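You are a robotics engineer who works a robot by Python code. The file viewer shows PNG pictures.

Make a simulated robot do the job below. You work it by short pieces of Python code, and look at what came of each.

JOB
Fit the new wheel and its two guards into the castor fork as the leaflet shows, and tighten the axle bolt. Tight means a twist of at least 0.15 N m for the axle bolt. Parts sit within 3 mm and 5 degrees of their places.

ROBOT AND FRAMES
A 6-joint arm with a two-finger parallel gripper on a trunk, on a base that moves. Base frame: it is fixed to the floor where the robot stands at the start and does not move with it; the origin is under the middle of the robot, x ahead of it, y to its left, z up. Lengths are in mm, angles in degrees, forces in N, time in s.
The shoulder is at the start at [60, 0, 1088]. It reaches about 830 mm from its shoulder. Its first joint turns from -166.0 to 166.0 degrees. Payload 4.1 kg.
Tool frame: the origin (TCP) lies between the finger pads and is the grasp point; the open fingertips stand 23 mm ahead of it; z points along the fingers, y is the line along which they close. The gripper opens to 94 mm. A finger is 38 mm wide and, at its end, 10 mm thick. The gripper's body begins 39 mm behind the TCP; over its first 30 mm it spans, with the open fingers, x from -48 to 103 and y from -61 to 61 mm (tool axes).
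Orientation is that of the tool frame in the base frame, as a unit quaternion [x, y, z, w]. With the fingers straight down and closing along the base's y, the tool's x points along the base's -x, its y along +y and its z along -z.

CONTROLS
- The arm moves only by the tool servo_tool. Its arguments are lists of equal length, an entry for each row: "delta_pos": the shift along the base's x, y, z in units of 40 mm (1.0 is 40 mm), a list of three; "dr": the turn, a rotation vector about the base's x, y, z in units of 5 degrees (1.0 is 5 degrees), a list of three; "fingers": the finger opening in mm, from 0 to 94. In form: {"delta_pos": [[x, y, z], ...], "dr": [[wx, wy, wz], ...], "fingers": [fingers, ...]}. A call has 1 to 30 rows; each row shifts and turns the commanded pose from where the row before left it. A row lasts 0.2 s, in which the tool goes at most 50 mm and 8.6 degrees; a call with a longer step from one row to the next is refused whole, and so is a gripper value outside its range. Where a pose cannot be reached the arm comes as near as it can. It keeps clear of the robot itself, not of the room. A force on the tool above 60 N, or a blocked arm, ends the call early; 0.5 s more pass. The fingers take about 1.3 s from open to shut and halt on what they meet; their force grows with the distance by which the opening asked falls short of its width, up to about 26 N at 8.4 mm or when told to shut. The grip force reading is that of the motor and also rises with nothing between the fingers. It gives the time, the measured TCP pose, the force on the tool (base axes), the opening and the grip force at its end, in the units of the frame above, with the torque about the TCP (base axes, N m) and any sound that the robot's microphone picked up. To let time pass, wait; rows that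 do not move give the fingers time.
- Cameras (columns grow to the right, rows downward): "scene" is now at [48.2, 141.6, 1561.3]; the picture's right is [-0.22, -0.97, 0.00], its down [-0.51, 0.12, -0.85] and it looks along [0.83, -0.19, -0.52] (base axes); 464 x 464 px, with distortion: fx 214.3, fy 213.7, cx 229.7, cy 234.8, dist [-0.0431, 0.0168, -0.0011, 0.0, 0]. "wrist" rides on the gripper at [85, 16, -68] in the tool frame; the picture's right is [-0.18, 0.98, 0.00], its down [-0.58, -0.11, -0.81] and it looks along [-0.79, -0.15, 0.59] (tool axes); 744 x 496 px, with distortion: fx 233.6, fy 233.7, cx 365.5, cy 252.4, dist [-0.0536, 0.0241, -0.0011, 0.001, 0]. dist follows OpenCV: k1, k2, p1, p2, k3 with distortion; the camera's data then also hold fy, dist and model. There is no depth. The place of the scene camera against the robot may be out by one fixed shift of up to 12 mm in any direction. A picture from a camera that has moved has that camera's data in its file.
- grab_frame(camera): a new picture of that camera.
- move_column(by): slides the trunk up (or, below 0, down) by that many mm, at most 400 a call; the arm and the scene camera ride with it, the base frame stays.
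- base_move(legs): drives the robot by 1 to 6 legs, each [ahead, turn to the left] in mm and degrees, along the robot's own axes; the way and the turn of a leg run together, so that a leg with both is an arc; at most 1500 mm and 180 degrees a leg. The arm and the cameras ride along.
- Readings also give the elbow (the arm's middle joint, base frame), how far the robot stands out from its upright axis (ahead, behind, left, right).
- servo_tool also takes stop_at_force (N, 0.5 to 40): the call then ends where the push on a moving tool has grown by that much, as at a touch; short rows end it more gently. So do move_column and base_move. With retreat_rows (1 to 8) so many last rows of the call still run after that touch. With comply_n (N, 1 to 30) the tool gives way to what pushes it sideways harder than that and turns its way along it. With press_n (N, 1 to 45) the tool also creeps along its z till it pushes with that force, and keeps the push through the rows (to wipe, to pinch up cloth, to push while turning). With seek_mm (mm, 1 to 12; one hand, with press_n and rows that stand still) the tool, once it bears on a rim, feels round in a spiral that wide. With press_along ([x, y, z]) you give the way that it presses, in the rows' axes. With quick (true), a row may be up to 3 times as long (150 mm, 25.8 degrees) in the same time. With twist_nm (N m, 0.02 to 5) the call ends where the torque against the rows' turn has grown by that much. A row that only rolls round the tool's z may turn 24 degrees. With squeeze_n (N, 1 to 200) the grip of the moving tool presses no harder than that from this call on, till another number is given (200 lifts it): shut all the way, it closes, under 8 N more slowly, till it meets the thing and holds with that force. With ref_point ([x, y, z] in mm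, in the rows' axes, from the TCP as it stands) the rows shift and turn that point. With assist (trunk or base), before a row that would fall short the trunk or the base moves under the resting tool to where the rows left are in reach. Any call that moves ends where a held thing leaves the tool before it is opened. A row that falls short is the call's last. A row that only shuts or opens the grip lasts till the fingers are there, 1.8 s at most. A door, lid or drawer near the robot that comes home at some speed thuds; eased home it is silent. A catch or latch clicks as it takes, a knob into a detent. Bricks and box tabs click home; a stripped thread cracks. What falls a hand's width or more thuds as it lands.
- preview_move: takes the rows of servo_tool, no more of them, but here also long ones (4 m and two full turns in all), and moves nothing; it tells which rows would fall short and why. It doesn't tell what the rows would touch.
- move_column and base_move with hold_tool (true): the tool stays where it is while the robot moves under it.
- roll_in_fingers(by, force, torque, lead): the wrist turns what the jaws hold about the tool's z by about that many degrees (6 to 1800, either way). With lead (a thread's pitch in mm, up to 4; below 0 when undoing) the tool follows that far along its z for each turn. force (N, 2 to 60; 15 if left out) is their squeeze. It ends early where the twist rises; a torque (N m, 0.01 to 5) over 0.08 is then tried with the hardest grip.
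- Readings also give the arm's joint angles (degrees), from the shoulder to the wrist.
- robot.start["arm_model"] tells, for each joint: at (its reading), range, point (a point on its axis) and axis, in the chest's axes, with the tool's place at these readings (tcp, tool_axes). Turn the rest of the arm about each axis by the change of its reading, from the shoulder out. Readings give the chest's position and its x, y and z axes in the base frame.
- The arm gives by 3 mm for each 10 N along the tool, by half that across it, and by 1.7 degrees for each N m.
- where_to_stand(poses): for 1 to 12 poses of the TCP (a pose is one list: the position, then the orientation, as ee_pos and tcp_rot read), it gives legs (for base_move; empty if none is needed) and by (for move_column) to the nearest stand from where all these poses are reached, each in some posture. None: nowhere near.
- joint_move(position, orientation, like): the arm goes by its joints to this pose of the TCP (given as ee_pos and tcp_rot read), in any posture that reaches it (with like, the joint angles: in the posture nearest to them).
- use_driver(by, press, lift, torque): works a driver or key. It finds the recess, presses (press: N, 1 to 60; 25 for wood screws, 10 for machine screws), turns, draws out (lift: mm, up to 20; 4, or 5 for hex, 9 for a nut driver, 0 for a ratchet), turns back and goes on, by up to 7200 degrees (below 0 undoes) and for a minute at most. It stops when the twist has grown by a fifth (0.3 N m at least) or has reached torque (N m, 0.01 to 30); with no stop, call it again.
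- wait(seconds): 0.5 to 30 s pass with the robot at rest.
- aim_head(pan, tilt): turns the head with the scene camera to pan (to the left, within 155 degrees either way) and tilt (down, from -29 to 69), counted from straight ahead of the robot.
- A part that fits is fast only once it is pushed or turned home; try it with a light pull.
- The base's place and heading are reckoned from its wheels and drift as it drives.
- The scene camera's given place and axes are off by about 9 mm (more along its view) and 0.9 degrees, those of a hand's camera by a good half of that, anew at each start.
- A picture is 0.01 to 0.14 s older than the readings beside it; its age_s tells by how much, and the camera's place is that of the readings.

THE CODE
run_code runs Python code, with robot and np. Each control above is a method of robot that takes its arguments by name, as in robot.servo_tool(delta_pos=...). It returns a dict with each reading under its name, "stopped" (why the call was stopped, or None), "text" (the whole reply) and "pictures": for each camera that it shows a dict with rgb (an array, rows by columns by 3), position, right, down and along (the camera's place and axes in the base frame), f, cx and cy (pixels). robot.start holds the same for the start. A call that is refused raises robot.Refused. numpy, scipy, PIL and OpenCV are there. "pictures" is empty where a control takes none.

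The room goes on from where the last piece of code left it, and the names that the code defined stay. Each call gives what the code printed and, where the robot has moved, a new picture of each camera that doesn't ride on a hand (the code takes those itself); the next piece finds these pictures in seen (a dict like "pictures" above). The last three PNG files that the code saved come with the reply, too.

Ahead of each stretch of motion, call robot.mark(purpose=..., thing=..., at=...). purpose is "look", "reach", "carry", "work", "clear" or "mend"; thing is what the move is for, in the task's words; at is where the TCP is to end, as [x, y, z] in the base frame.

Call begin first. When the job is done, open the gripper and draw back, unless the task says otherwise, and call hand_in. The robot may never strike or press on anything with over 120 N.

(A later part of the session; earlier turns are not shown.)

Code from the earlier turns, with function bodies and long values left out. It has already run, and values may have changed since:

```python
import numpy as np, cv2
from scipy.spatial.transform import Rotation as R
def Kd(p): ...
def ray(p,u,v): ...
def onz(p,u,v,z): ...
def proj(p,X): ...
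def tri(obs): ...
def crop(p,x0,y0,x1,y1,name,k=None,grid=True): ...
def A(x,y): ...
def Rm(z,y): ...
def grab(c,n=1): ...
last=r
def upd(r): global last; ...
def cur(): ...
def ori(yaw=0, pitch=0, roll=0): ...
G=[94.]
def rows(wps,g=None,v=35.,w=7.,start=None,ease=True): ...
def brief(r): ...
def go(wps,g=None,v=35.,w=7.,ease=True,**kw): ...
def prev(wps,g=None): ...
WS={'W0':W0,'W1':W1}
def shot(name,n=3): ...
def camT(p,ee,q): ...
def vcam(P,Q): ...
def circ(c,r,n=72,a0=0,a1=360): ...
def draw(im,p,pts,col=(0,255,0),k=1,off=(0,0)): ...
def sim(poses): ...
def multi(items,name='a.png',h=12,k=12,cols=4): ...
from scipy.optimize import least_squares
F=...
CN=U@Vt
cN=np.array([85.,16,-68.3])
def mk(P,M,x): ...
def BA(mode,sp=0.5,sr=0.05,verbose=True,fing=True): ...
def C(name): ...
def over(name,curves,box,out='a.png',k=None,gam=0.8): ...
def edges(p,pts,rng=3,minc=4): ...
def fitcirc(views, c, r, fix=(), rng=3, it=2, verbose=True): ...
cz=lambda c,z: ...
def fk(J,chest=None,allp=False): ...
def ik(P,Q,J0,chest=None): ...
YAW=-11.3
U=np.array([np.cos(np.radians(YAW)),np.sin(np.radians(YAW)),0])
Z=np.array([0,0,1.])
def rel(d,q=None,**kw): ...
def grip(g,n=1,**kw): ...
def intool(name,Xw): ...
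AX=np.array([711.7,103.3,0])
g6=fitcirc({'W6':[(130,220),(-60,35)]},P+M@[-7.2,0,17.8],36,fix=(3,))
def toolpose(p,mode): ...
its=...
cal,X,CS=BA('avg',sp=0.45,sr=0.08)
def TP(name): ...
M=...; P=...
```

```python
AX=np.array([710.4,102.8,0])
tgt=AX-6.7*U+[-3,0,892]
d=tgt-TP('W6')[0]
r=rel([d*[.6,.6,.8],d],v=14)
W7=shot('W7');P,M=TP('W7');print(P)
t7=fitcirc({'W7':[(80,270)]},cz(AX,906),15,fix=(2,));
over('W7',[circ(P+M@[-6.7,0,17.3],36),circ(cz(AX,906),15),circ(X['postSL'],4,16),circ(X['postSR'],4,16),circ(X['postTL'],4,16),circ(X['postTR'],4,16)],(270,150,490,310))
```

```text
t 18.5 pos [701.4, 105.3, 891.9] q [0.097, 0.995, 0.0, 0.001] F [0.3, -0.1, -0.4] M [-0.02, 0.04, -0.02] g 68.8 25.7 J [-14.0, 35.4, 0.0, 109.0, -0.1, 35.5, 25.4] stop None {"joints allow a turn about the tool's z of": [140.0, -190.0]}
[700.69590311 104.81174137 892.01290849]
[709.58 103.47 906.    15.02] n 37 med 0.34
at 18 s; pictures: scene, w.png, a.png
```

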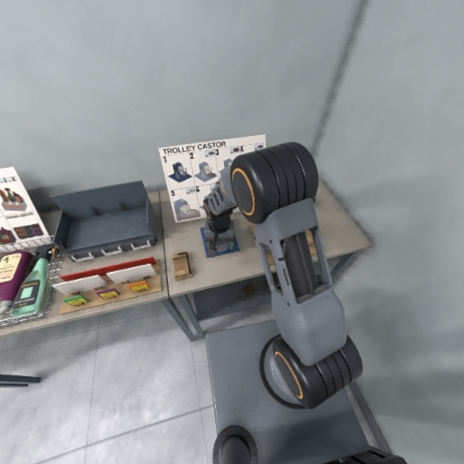

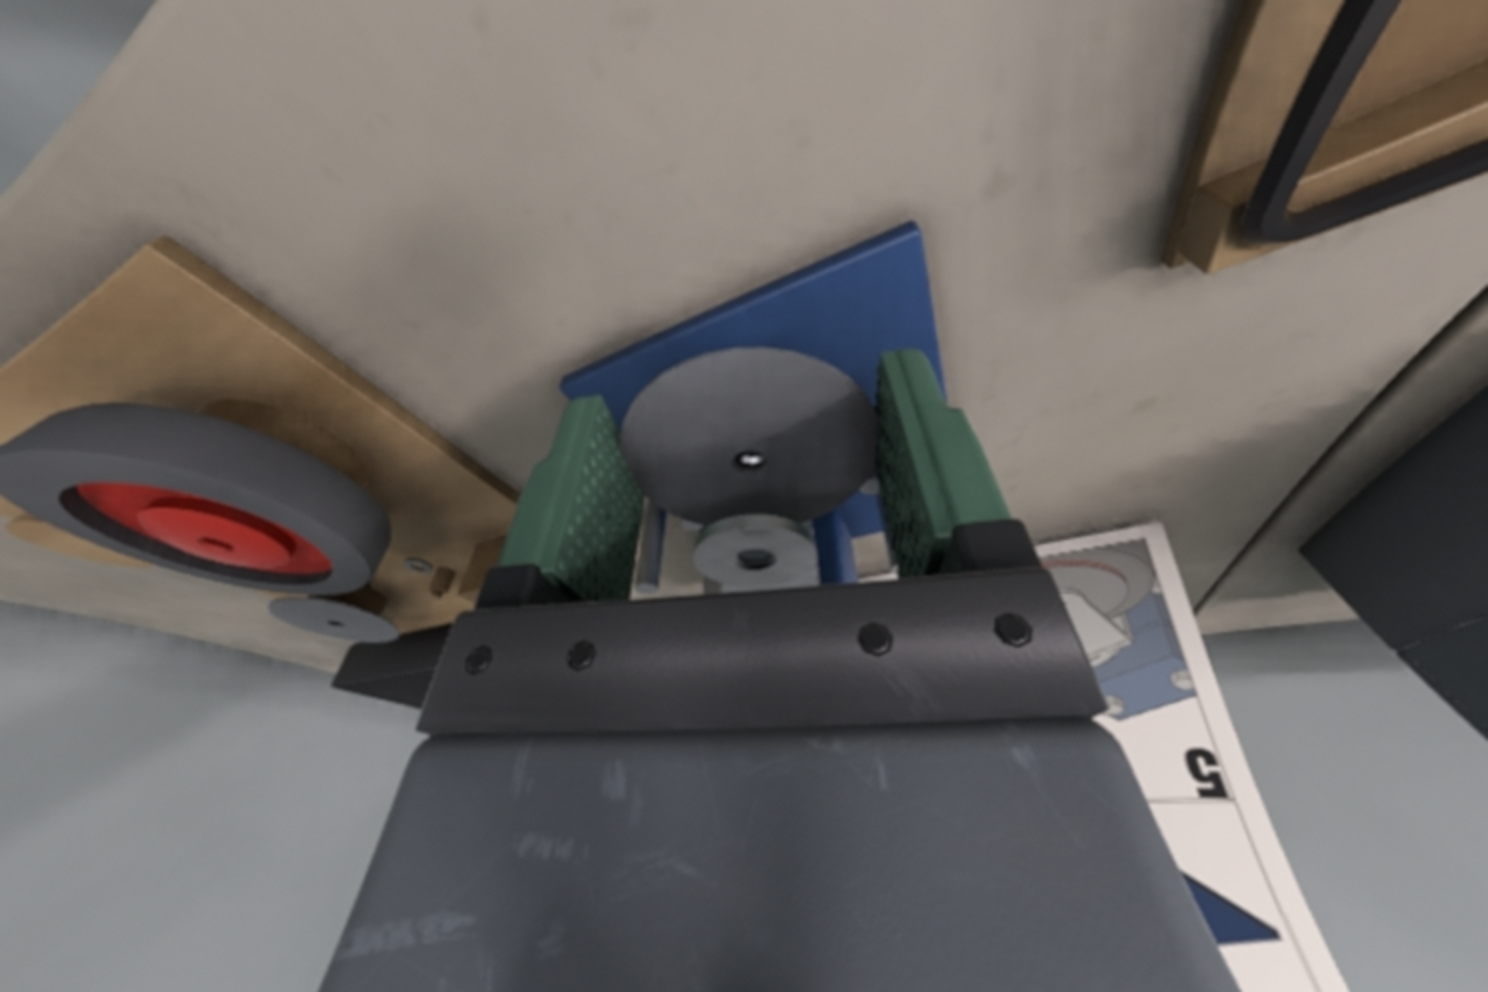

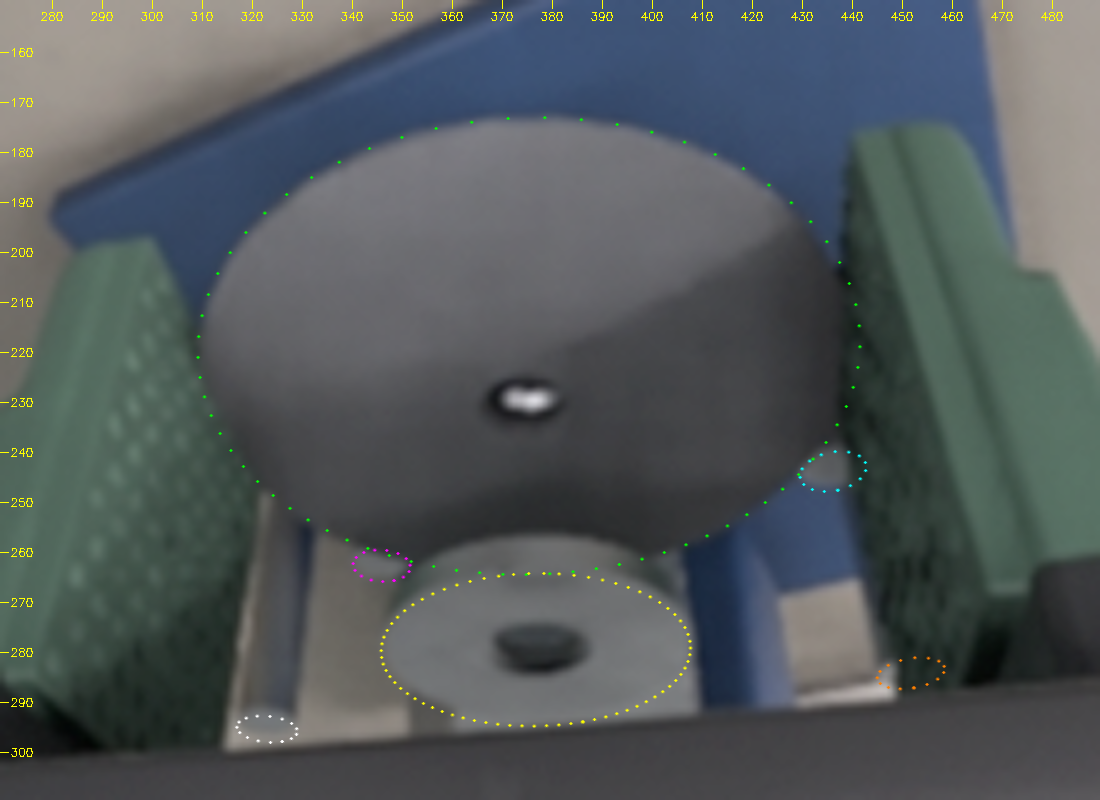

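```python
def step(d,n=3,still=3,dr=(0,0,0),g=None,**kw):
    if g is not None: G[0]=g
    d=np.array(d,float);dr=np.array(dr,float)
    r=upd(robot.servo_tool(delta_pos=[(d/n/40).tolist()]*n+[[0,0,0]]*still,dr=[(dr/n/5).tolist()]*n+[[0,0,0]]*still,fingers=[G[0]]*(n+still),**kw));brief(r);return r
r=step([1,0,-3.3],n=4,stop_at_force=2.5)
W8=shot('W8');P,M=TP('W8');print(P)
over('W8',[circ(P+M@[-6.7,0,17.3],36),circ(cz(AX,906),15),circ(X['postSL'],4,16),circ(X['postSR'],4,16),circ(cz(AX,902),15)],(270,150,490,310))
```

```text
t 20.0 pos [701.7, 104.8, 889.1] q [0.097, 0.995, 0.0, 0.001] F [-0.1, 0.2, -0.7] M [0.02, -0.02, 0.0] g 68.8 26.6 J [-13.9, 35.9, 0.0, 108.8, -0.1, 35.3, 25.3] stop None {'mean force': [0.23, 0.28, -0.08], "joints allow a turn about the tool's z of": [140.0, -190.0]}
[701.52274554 104.12900616 889.50107665]
at 20 s; pictures: scene, w.png, a.png
```

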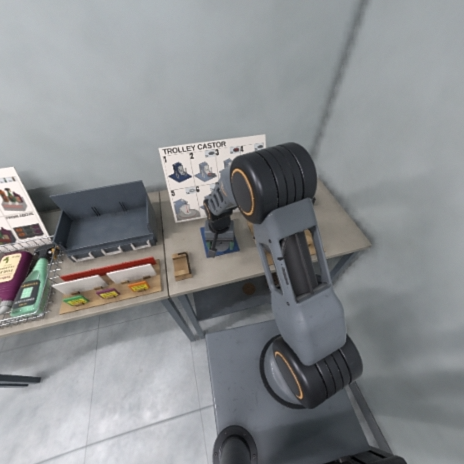

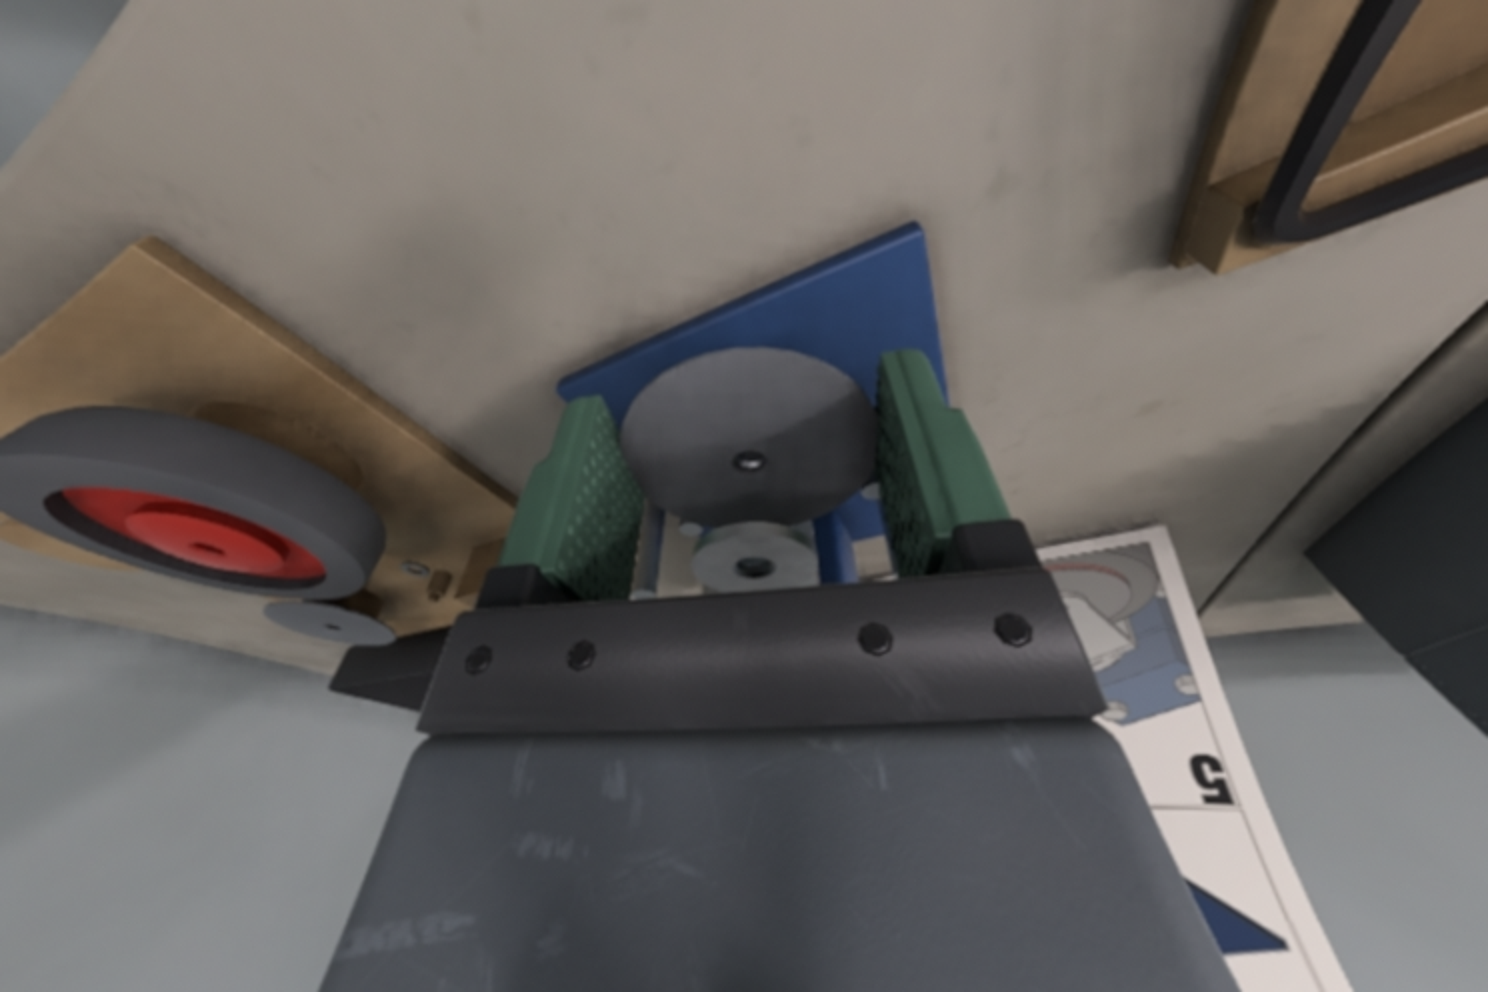

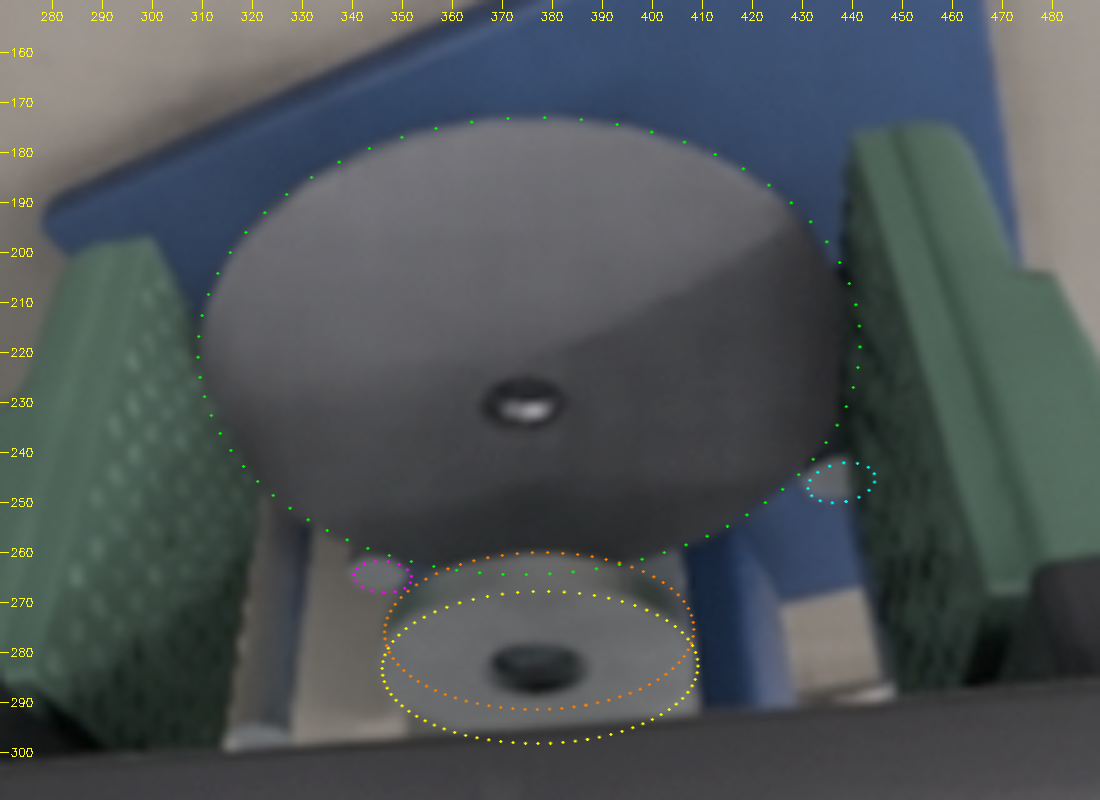

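```python
r=step([0.5,0,-1.0],n=2,stop_at_force=2.5)
W9=shot('W9');P,M=TP('W9');print(P)
over('W9',[circ(P+M@[-6.7,0,17.3],36),circ(cz(AX,906),15),circ(X['postSL'],4,16),circ(X['postSR'],4,16),circ(cz(AX,902),15)],(270,150,490,310),'w.png')
```

```text
t 21.0 pos [702.1, 104.6, 888.9] q [0.097, 0.995, 0.0, 0.001] F [0.0, 0.3, 0.6] M [-0.01, -0.02, 0.01] g 68.8 25.8 J [-13.9, 36.0, 0.0, 108.8, -0.1, 35.2, 25.3] stop stopped in row 3: the force on the tool changed by as much as was asked; the commanded pose now lies on the row's line, as far along as the tool got {"joints allow a turn about the tool's z of": [140.0, -190.0], 'stopped in row 3': "the force on the tool changed by as much as was asked; the commanded pose now lies on the row's line, as far along as the tool got"}
[701.8380182  104.71115138 889.04504508]
at 21 s; pictures: scene, w.png
```

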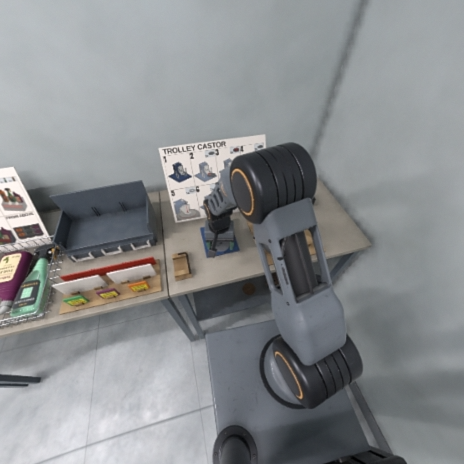

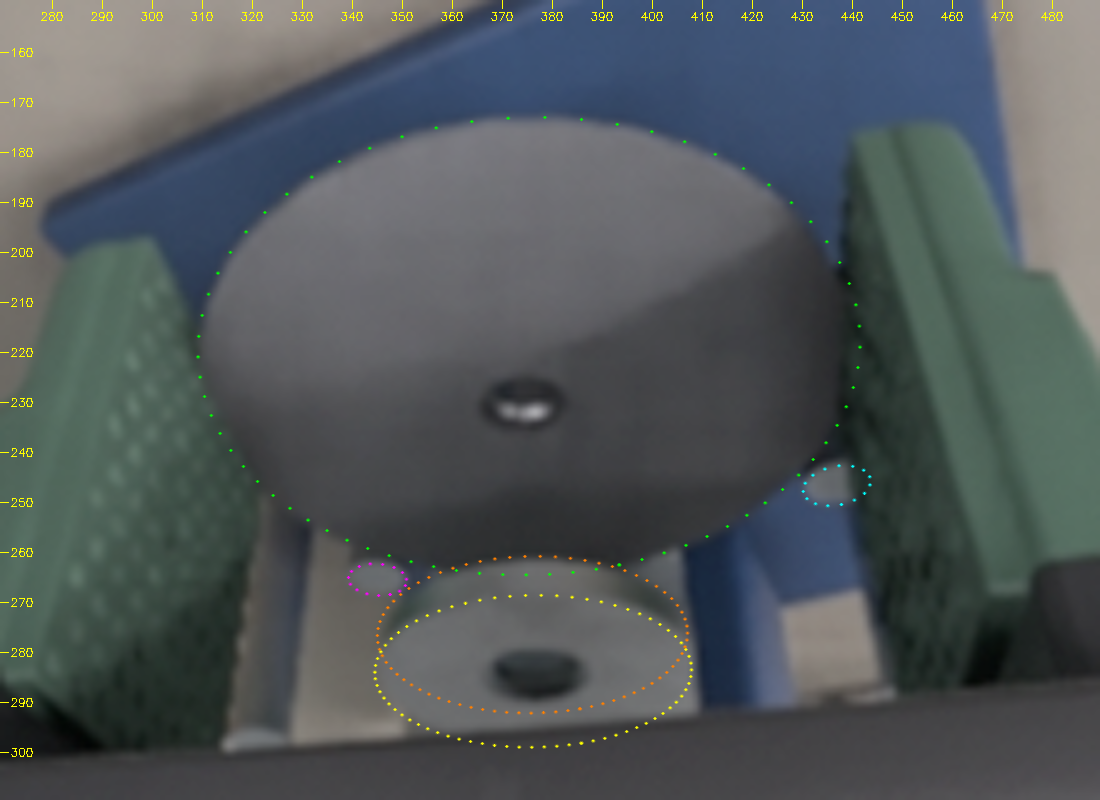

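```python
r=step([2.2,0,0.1],n=3,still=4)
W10=shot('W10');P,M=TP('W10');print(P)
over('W10',[circ(P+M@[-6.7,0,17.3],36),circ(cz(AX,906),15),circ(X['postSL'],4,16),circ(X['postSR'],4,16),circ(cz(AX,902),15)],(300,190,460,310),'w.png')
```

```text
t 22.5 pos [702.7, 105.1, 888.5] q [0.097, 0.995, 0.0, 0.001] F [-0.4, 0.7, 0.0] M [0.01, 0.01, -0.03] g 68.8 25.8 J [-13.9, 36.2, 0.0, 108.5, -0.1, 35.3, 25.3] stop None {'mean force': [-0.33, 0.19, 0.15], "joints allow a turn about the tool's z of": [140.0, -190.0]}
[703.01840251 104.95525103 888.67478477]
at 23 s; pictures: scene, w.png
```

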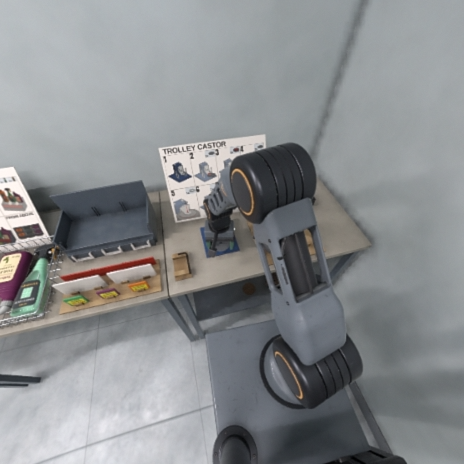

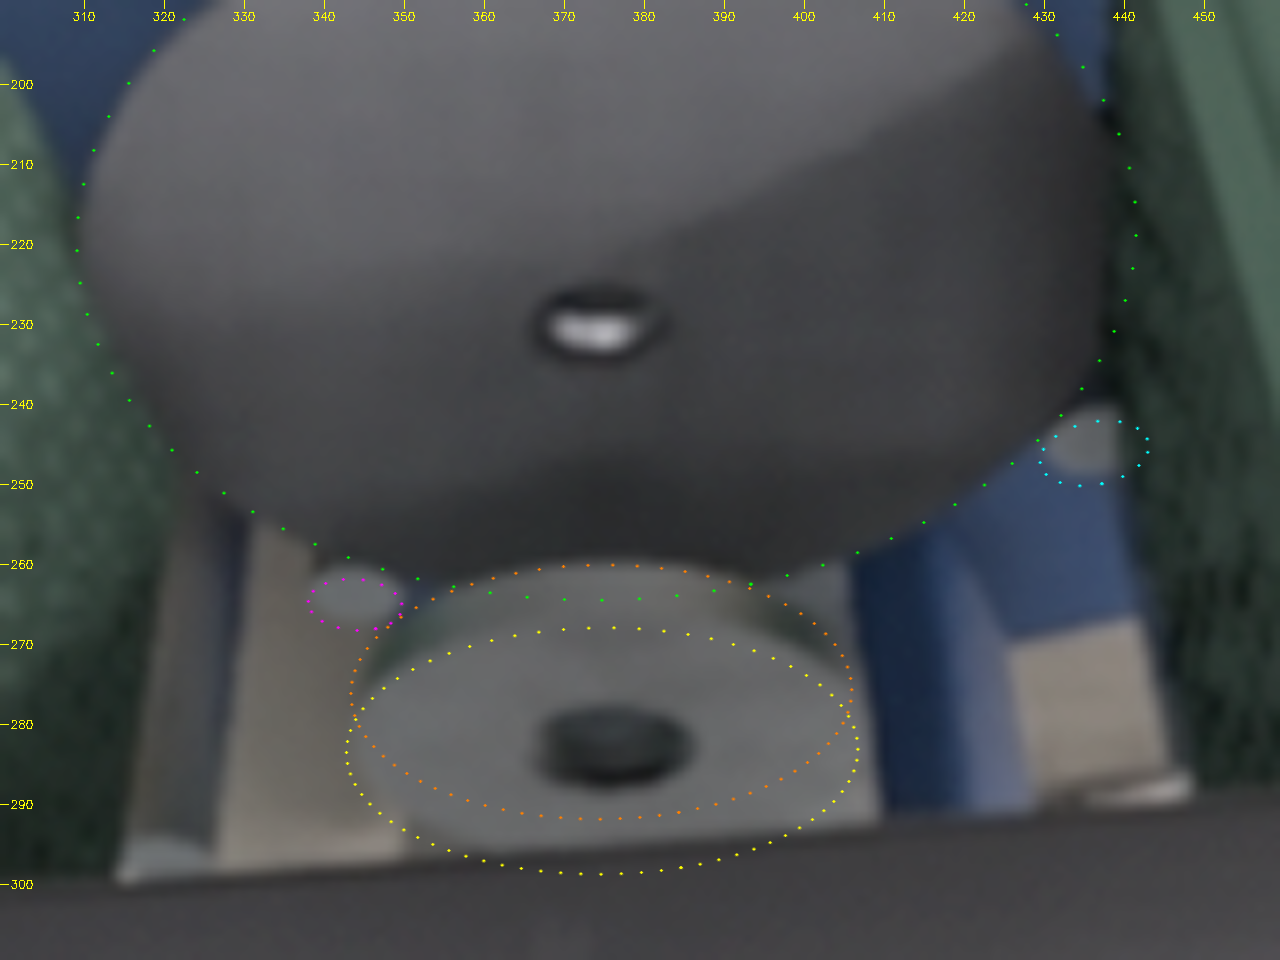

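```python
def track(a,b,pts,h=9):
    pa,pb=C(a),C(b);ga=cv2.cvtColor(pa['rgb'],cv2.COLOR_RGB2GRAY);gb=cv2.cvtColor(pb['rgb'],cv2.COLOR_RGB2GRAY)
    ua=proj(pa,pts).astype(np.float32);ub=proj(pb,pts).astype(np.float32)
    ub,st,er=cv2.calcOpticalFlowPyrLK(ga,gb,ua.reshape(-1,1,2),ub.reshape(-1,1,2).copy(),winSize=(2*h+1,2*h+1),maxLevel=0,flags=cv2.OPTFLOW_USE_INITIAL_FLOW,criteria=(3,100,1e-4))
    ub=ub.reshape(-1,2)
    so=least_squares(lambda d:(proj(pa,np.array(pts)-d)-ub).ravel(),np.zeros(3),loss='soft_l1',f_scale=.2)
    return so.x.round(2),np.abs(so.fun).max().round(2)
pts=[X[n] for n in('top','pFR','pFL','mFL','gB')]
for a,b in(('W7','W8'),('W8','W9'),('W9','W10')): print(track(a,b,pts))
r=step([0.6,0,-0.4],n=1,still=4)
W11=shot('W11');P,M=TP('W11');print(P,track('W10','W11',pts))
over('W11',[],(300,160,460,310),'w.png')
```

```text
(array([ 1.19, -0.29, -2.84]), np.float64(0.6))
(array([-0.16,  0.19, -0.37]), np.float64(0.43))
(array([ 1.64, -0.25, -0.3 ]), np.float64(0.58))
t 23.6 pos [703.1, 105.3, 888.5] q [0.099, 0.995, 0.001, 0.0] F [-2.4, 0.4, 0.8] M [0.01, 0.02, -0.03] g 68.8 25.1 J [-13.8, 36.3, 0.0, 108.3, 0.0, 35.5, 25.2] stop None {'mean force': [-1.93, 0.84, 0.44], "joints allow a turn about the tool's z of": [140.0, -190.0]}
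[703.41363841 105.12278491 888.67588115] (array([0.17, 0.31, 0.17]), np.float64(0.33))
at 24 s; pictures: scene, w.png
```

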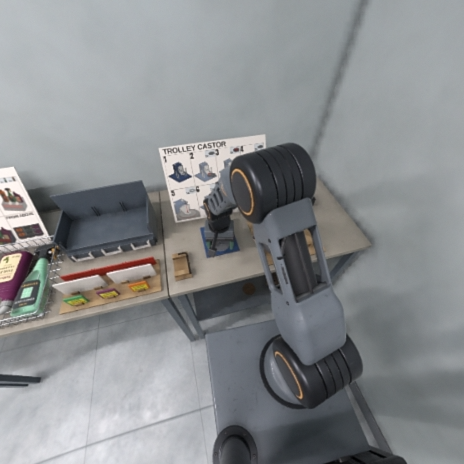

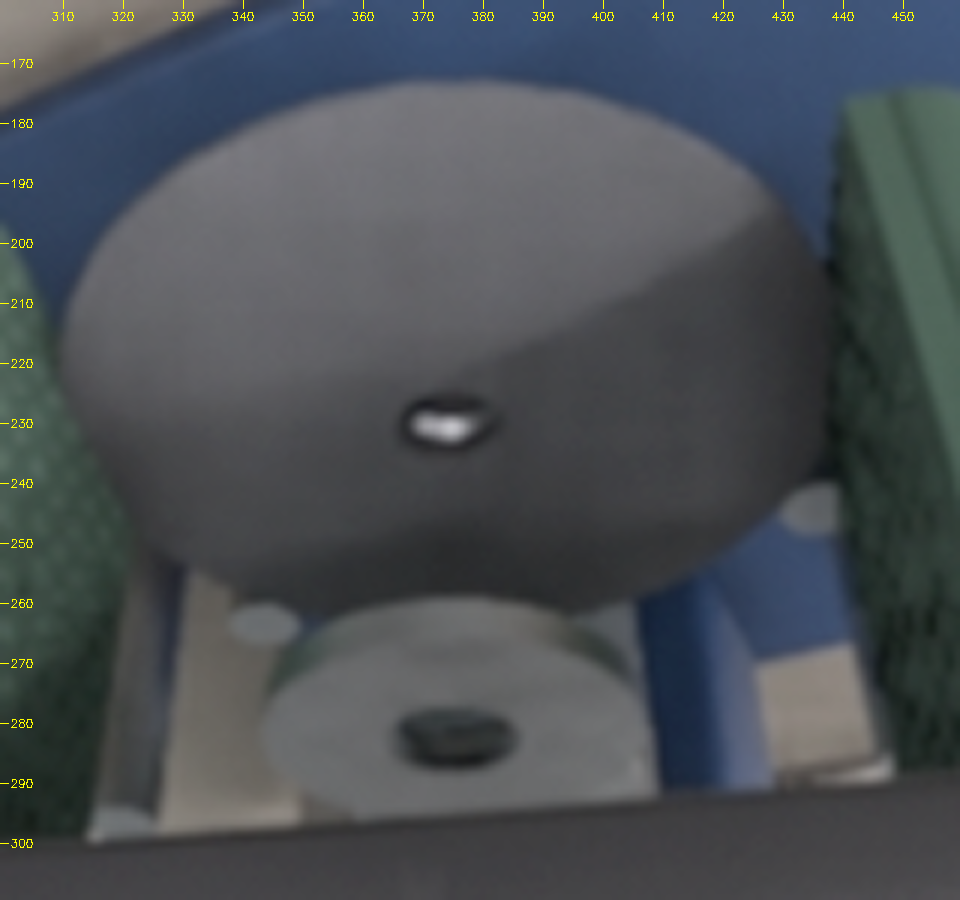

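```python
r=step([0.25,0.35,-0.15],n=1,still=3)
W12=shot('W12')
robot.mark(purpose='clear',thing='first guard',at=[635,118,925])
r=grip(84)
W13=shot('W13');P,M=TP('W13');print(P,track('W11','W12',pts),track('W12','W13',pts))
g13=fitcirc({'W13':[(70,280)]},P+M@[-6.7,0,17.3],36,fix=(3,));print(intool('W13',g13))
over('W13',[circ(g13[:3],36)],(290,160,470,310),'w.png')
```

```text
t 24.5 pos [705.0, 105.4, 888.4] q [0.099, 0.995, 0.0, 0.0] F [-1.7, 0.4, 0.0] M [-0.03, 0.01, -0.04] g 68.8 25.4 J [-14.0, 36.4, 0.0, 108.1, -0.1, 35.6, 25.4] stop None {'mean force': [-2.35, 0.45, -0.35], "joints allow a turn about the tool's z of": [140.0, -190.0]}
t 25.3 pos [705.2, 105.5, 888.5] q [0.099, 0.995, 0.001, 0.0] F [-0.4, 0.8, -0.1] M [-0.01, -0.04, 0.0] g 83.8 0.1 J [-14.0, 36.3, 0.0, 108.1, -0.1, 35.6, 25.4] stop None {'mean force': [-1.12, 0.2, 0.35], "joints allow a turn about the tool's z of": [140.0, -190.0]}
[704.45665622 105.22572035 888.97227847] (array([0.49, 0.81, 0.18]), np.float64(0.47)) (array([ 0.29,  0.03, -0.08]), np.float64(0.24))
[711.47 103.43 870.97  36.  ] n 40 med 0.29
[-7.22 -0.38 18.  ]
at 25 s; pictures: scene, w.png
```

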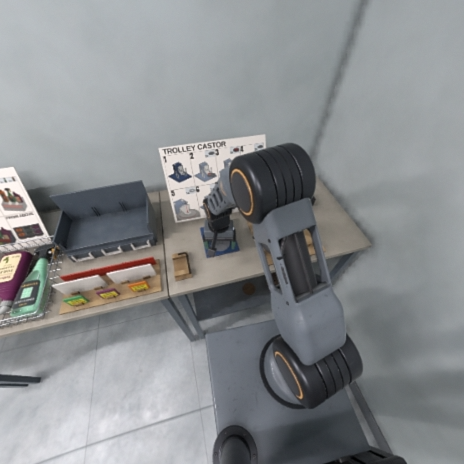

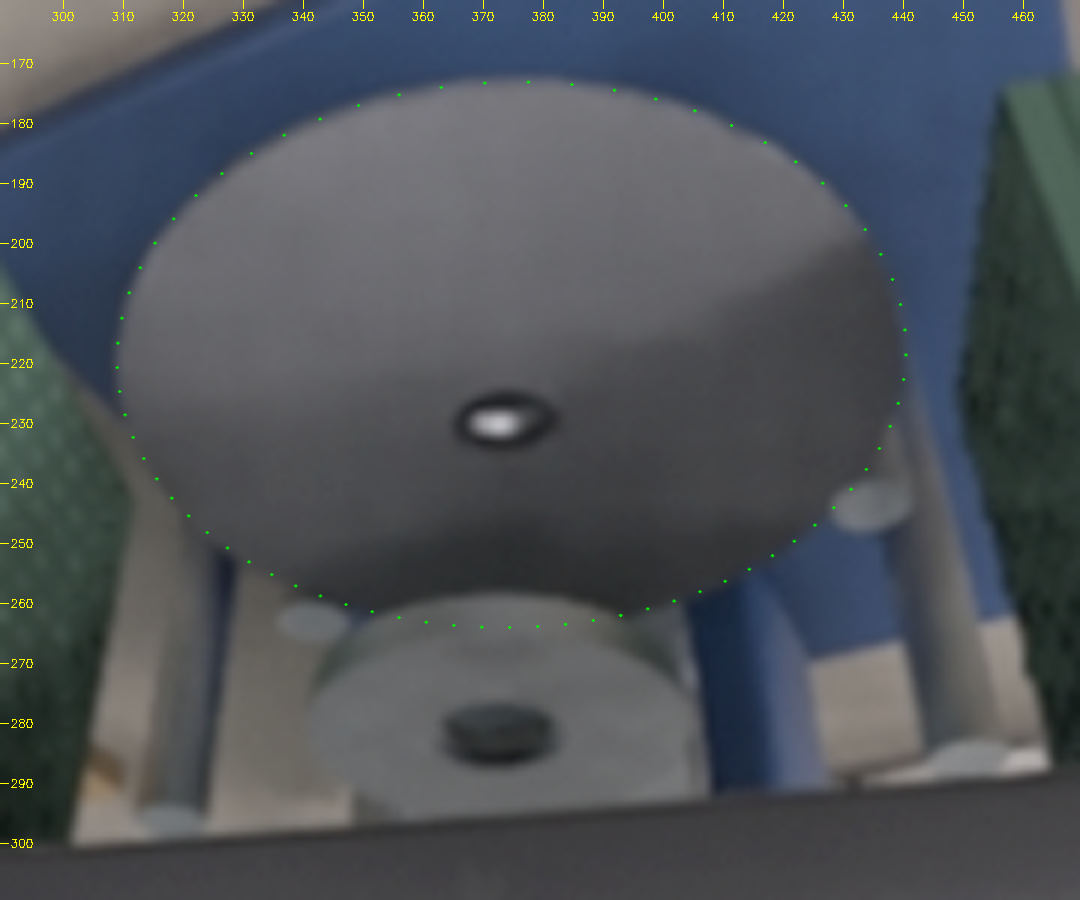

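```python
robot.mark(purpose='clear',thing='first guard',at=[705,105,945])
r=rel([0,0,56],v=20)
W14=shot('W14');P,M=TP('W14');print(P)
g14=fitcirc({'W14':[(60,290)]},[711,103,871.5],36,fix=(3,))
over('W14',[circ(g14[:3],36),circ(cz(AX,906),15),circ(cz(AX,902),15)],(290,110,470,260),'a.png')
its=[]
for w_,ns in {'W13':['top','pFR','pFL','mFL','gB','wheel','postSL','postSR','postTR'],'W14':['top','pFR','pFL','mFL','gB','wheel','postSL','postSR','postTL','postTR','bolt']}.items():
    for n in ns: its.append((w_,*proj(C(w_),X[n])[0].round(1),n))
multi(its,'b.png',cols=5,k=10)
```

```text
t 26.7 pos [704.1, 105.6, 943.9] q [0.099, 0.995, 0.001, 0.0] F [-0.1, -0.1, 0.7] M [-0.01, 0.03, 0.01] g 83.8 0.1 J [-13.9, 29.2, 0.0, 108.1, -0.1, 42.7, 25.3] stop None {"joints allow a turn about the tool's z of": [140.0, -190.0]}
[704.4950528 105.2051017 943.1797788]
[712.19 103.82 870.77  36.  ] n 46 med 0.14
at 27 s; pictures: scene, w.png, a.png, b.png
```

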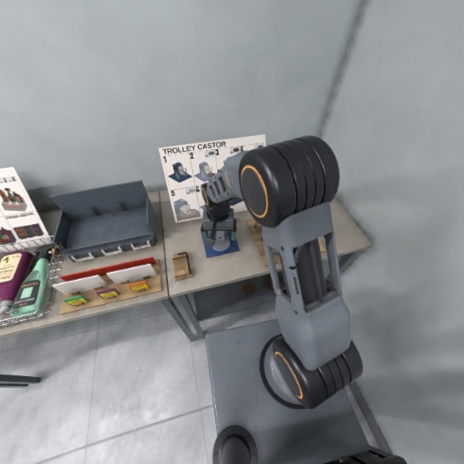

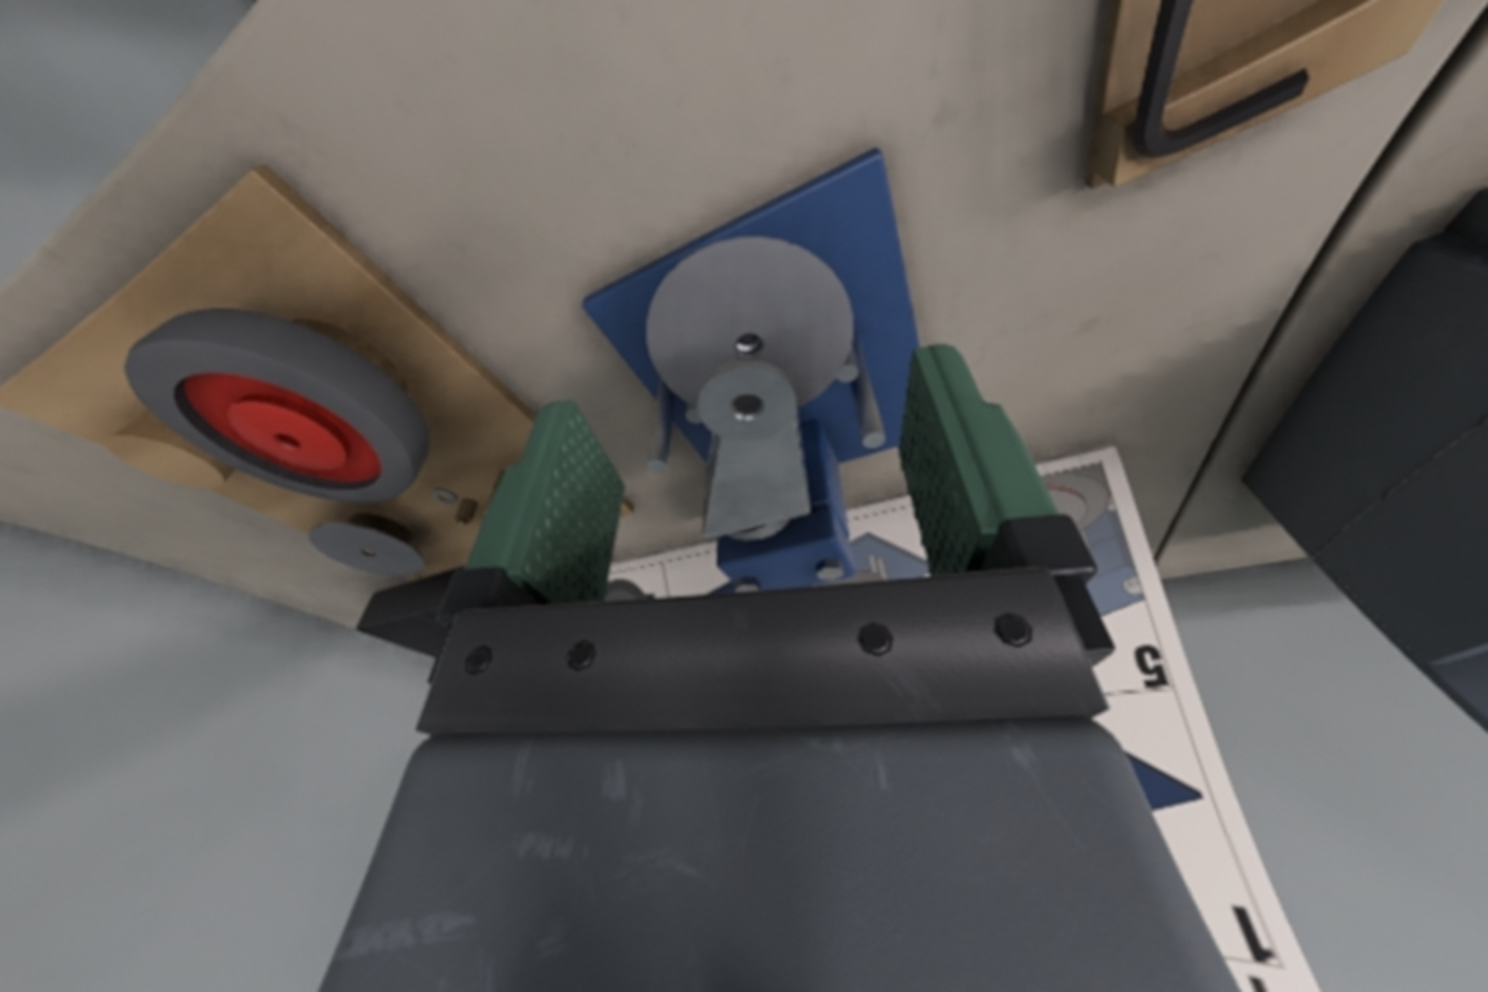

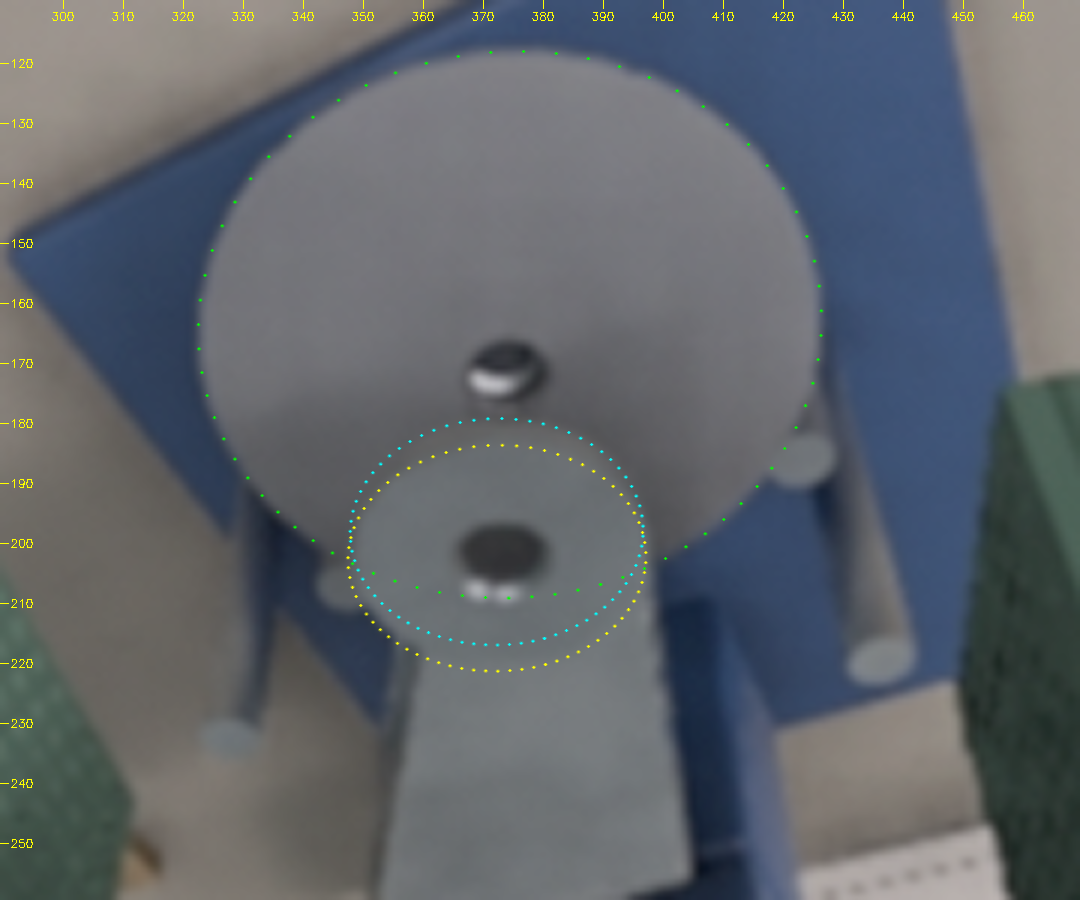

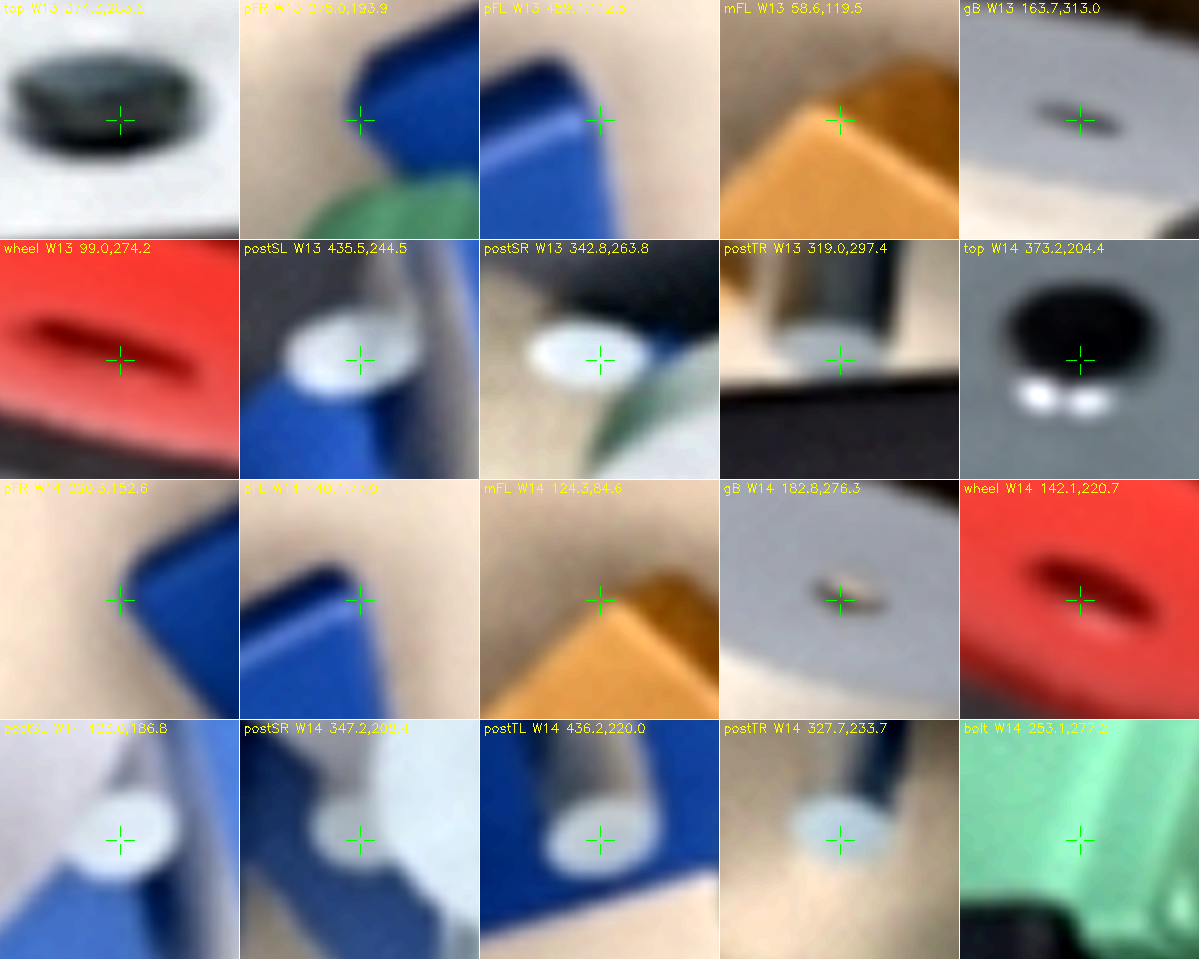

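```python
new={'W13':dict(top=(372.6,282.3),pFR=(274.0,193.1),pFL=(457.3,110.7),mFL=(56.3,118.0),gB=(163.7,312.9),wheel=(98,273.8),postSL=(434.7,243.9),postSR=(341.6,263.2),postTR=(318.1,296.3),g1=(373.9,229.9)),
'W14':dict(top=(373.1,203.0),pFR=(290.6,152.1),pFL=(440.4,76.3),mFL=(125.6,84.4),gB=(183.7,275.6),wheel=(143,220.4),postSL=(423.2,186.2),postTL=(436.3,219.7),postTR=(327.8,232.6),g1=(374.3,171.5))}
def add(new):
    for w_,d in new.items():
        for n,uv in d.items(): F.setdefault(n,{})[w_]=uv
add(new)
cal,X,CS=BA('avg',sp=0.45,sr=0.08);pc=mk(np.zeros(3),np.eye(3),cal)
for n in('postSL','postSR','postTL','postTR'):
    d=X[n]-X['top'];print(n,np.hypot(*d[:2]).round(2),np.degrees(np.arctan2(d[1],d[0])).round(1))
fitcirc({'W14':[(60,290)],'W13':[(60,280)]},[711,103,871.5],36)
fitcirc({'W14':[(90,260)],'W13':[(90,250)],'W3':[(100,260)]},[711,103,902],15,fix=(3,),rng=2)
fitcirc({'W2':(0,360),'W3':(0,360),'W14':(0,360),'W13':(0,360),'W4':(0,360)},[679.5,-100.8,874.5],35.7,rng=2)
fitcirc({'W2':(90,270),'W3':(20,200),'W14':(20,200),'W13':(20,200),'W4':(180,330)},[679.5,-100.8,873.2],21,rng=2)
def chk(wps):
    a=rows(wps);P,Q=cur();J=last['joint angles']
    for dp,dr in zip(a['delta_pos'],a['dr']):
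        P=P+np.array(dp)*40;Q=R.from_rotvec(np.radians(np.array(dr)*5))*Q;J,e=ik(P,Q,J);print(P.round(),J,e,'cam',(P+Q.apply([103,16,-68])).round())
wp=[([655,40,965],ori(4,25,0)),([620,-10,950],ori(-1,55,-30)),([585,-80,900],ori(3.6,85,-75)),([585,-107,866],ori(3.6,90,-90))]
chk(wp);print(ori(3.6,90,-90).as_matrix().round(2),ori(3.6,90,90).as_matrix().round(2))
```

```text
avg cost [36.1, 9.6, 8.9, 24.9] cal [  4.16  -1.94  -1.96   0.5    0.2    0.24  18.06  22.72 -28.19] sd [0.33 0.19 0.52 0.05 0.11 0.06]
  W0 [-0.75 -0.7   0.37 -0.   -0.02  0.11]
  W1 [ 0.18  0.18  0.06 -0.   -0.03  0.03]
  W13 [ 0.49  0.33  0.08  0.02 -0.02 -0.02]
  W14 [-0.14 -0.21  0.38 -0.05  0.02 -0.03]
  W2 [-1.06  0.03 -0.43  0.02  0.05  0.01]
  W3 [-0.64 -0.19  0.3  -0.    0.   -0.04]
  W4 [ 0.14  0.17 -0.08 -0.01  0.02  0.03]
  W5 [ 0.21 -0.03 -0.61 -0.01  0.02 -0.04]
  W6 [ 0.84 -0.27  0.22 -0.11  0.    0.1 ]
{'wheel': [678.5, -101.0, 875.4], 'top': [710.3, 103.1, 905.9], 'low': [709.4, 102.5, 870.5], 'pFR': [695.5, 33.4, 827.1], 'pFL': [687.1, 160.4, 827.6], 'mFL': [610.3, -43.7, 826.8], 'mFR': [626.5, -292.7, 826.4], 'gA': [674.4, -233.1, 852.1], 'gB': [781.5, -211.5, 852.1], 'postTR': [736.0, 55.7, 893.5], 'postSL': [736.3, 133.1, 872.4], 'postTL': [752.2, 136.7, 893.3], 'bolt': [780.8, -67.3, 883.3], 'postSR': [735.6, 71.4, 871.8], 'keymark': [670.0, 230.9, 843.9], 'g1': [710.9, 104.0, 873.0]}
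postSL 39.67 49.1
postSR 40.56 -51.5
postTL 53.7 38.7
postTR 53.92 -61.5
[712.45 103.5  870.61  36.21] n 89 med 0.23
[710.58 103.05 902.64  15.  ] n 85 med 0.24
[ 678.68 -101.07  874.42   35.55] n 331 med 0.08
[ 678.61 -100.96  873.28   20.91] n 173 med 0.07
[700. 100. 946.] [-13.7  27.4   0.  110.7  -0.7  40.   24.5] 0.0 cam [ 599.  134. 1010.]
[692.  90. 949.] [-13.   24.    0.  115.8  -2.6  34.2  22.7] 0.0 cam [ 585.  119. 1006.]
[680.  74. 954.] [-11.6  19.3   0.  122.9  -5.4  26.   20.2] 0.0 cam [567.  97. 999.]
[669.  58. 959.] [ -9.7  14.9   0.  129.6  -8.   17.7  17.3] 0.0 cam [550.  74. 992.]
[657.  43. 964.] [ -7.3  10.9   0.  136.   -9.1   9.3  12.5] 0.0 cam [534.  51. 984.]
[650.  33. 963.] [ -6.5   9.4   0.  140.5 -70.1   2.8  68.4] 0.0 cam [526.  35. 971.]
[644.  24. 960.] [  -5.8    8.8    0.   144.6 -153.4    8.7  146.7] 0.0 cam [519.  19. 957.]
[638.  15. 958.] [  -4.7    9.     0.   148.5 -165.8   17.7  153.8] 0.0 cam [514.   3. 944.]
[631.   6. 955.] [  -3.1   10.1    0.   152.1 -172.    27.4  154.2] 0.0 cam [511. -14. 931.]
[625.  -2. 952.] [  -0.8   12.3    0.   155.1 -176.9   37.9  152.5] 0.0 cam [509. -31. 919.]
[619. -11. 949.] [   2.1   15.7    0.   157.5 -181.    48.7  149.2] 0.0 cam [508. -48. 908.]
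[615. -20. 943.] [   4.2   20.3    0.   158.6 -182.3   58.3  142.9] 0.0 cam [508. -66. 898.]
[611. -29. 936.] [   7.    25.6    0.   159.2 -184.5   68.1  136.5] 0.0 cam [509. -84. 890.]
[606. -38. 930.] [  10.5   31.4    0.   159.2 -187.8   77.7  129.7] 0.0 cam [ 510. -101.  883.]
[602. -47. 924.] [  14.6   37.3    0.   158.5 -192.3   86.7  122.2] 0.0 cam [ 512. -118.  877.]
[597. -56. 917.] [  19.4   43.1    0.   157.2 -198.1   94.3  113.8] 0.0 cam [ 514. -135.  872.]
[593. -64. 911.] [  24.7   48.5    0.   155.3 -205.2  100.3  104.7] 0.0 cam [ 516. -152.  868.]
[588. -73. 905.] [  30.3   53.2    0.   152.9 -213.3  104.4   95.1] 0.0 cam [ 518. -168.  865.]
[585. -83. 896.] [  35.3   57.4    0.   149.9 -220.8  106.7   85.9] 0.0 cam [ 520. -183.  862.]
[585. -95. 881.] [  38.7   62.     0.   145.9 -224.9  108.2   77.5] 0.0 cam [ 522. -199.  856.]
[ 585. -103.  871.] [  40.9   65.     0.   143.  -227.8  108.9   71.8] 0.0 cam [ 523. -209.  852.]
[ 585. -107.  866.] [  42.    66.3    0.   141.6 -229.1  109.1   69.3] 0.0 cam [ 524. -214.  850.]
[[ 0.06 -0.    1.  ]
 [-1.    0.    0.06]
 [-0.   -1.   -0.  ]] [[-0.06  0.    1.  ]
 [ 1.    0.    0.06]
 [-0.    1.   -0.  ]]
at 27 s; pictures: none, as the robot has not moved
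```

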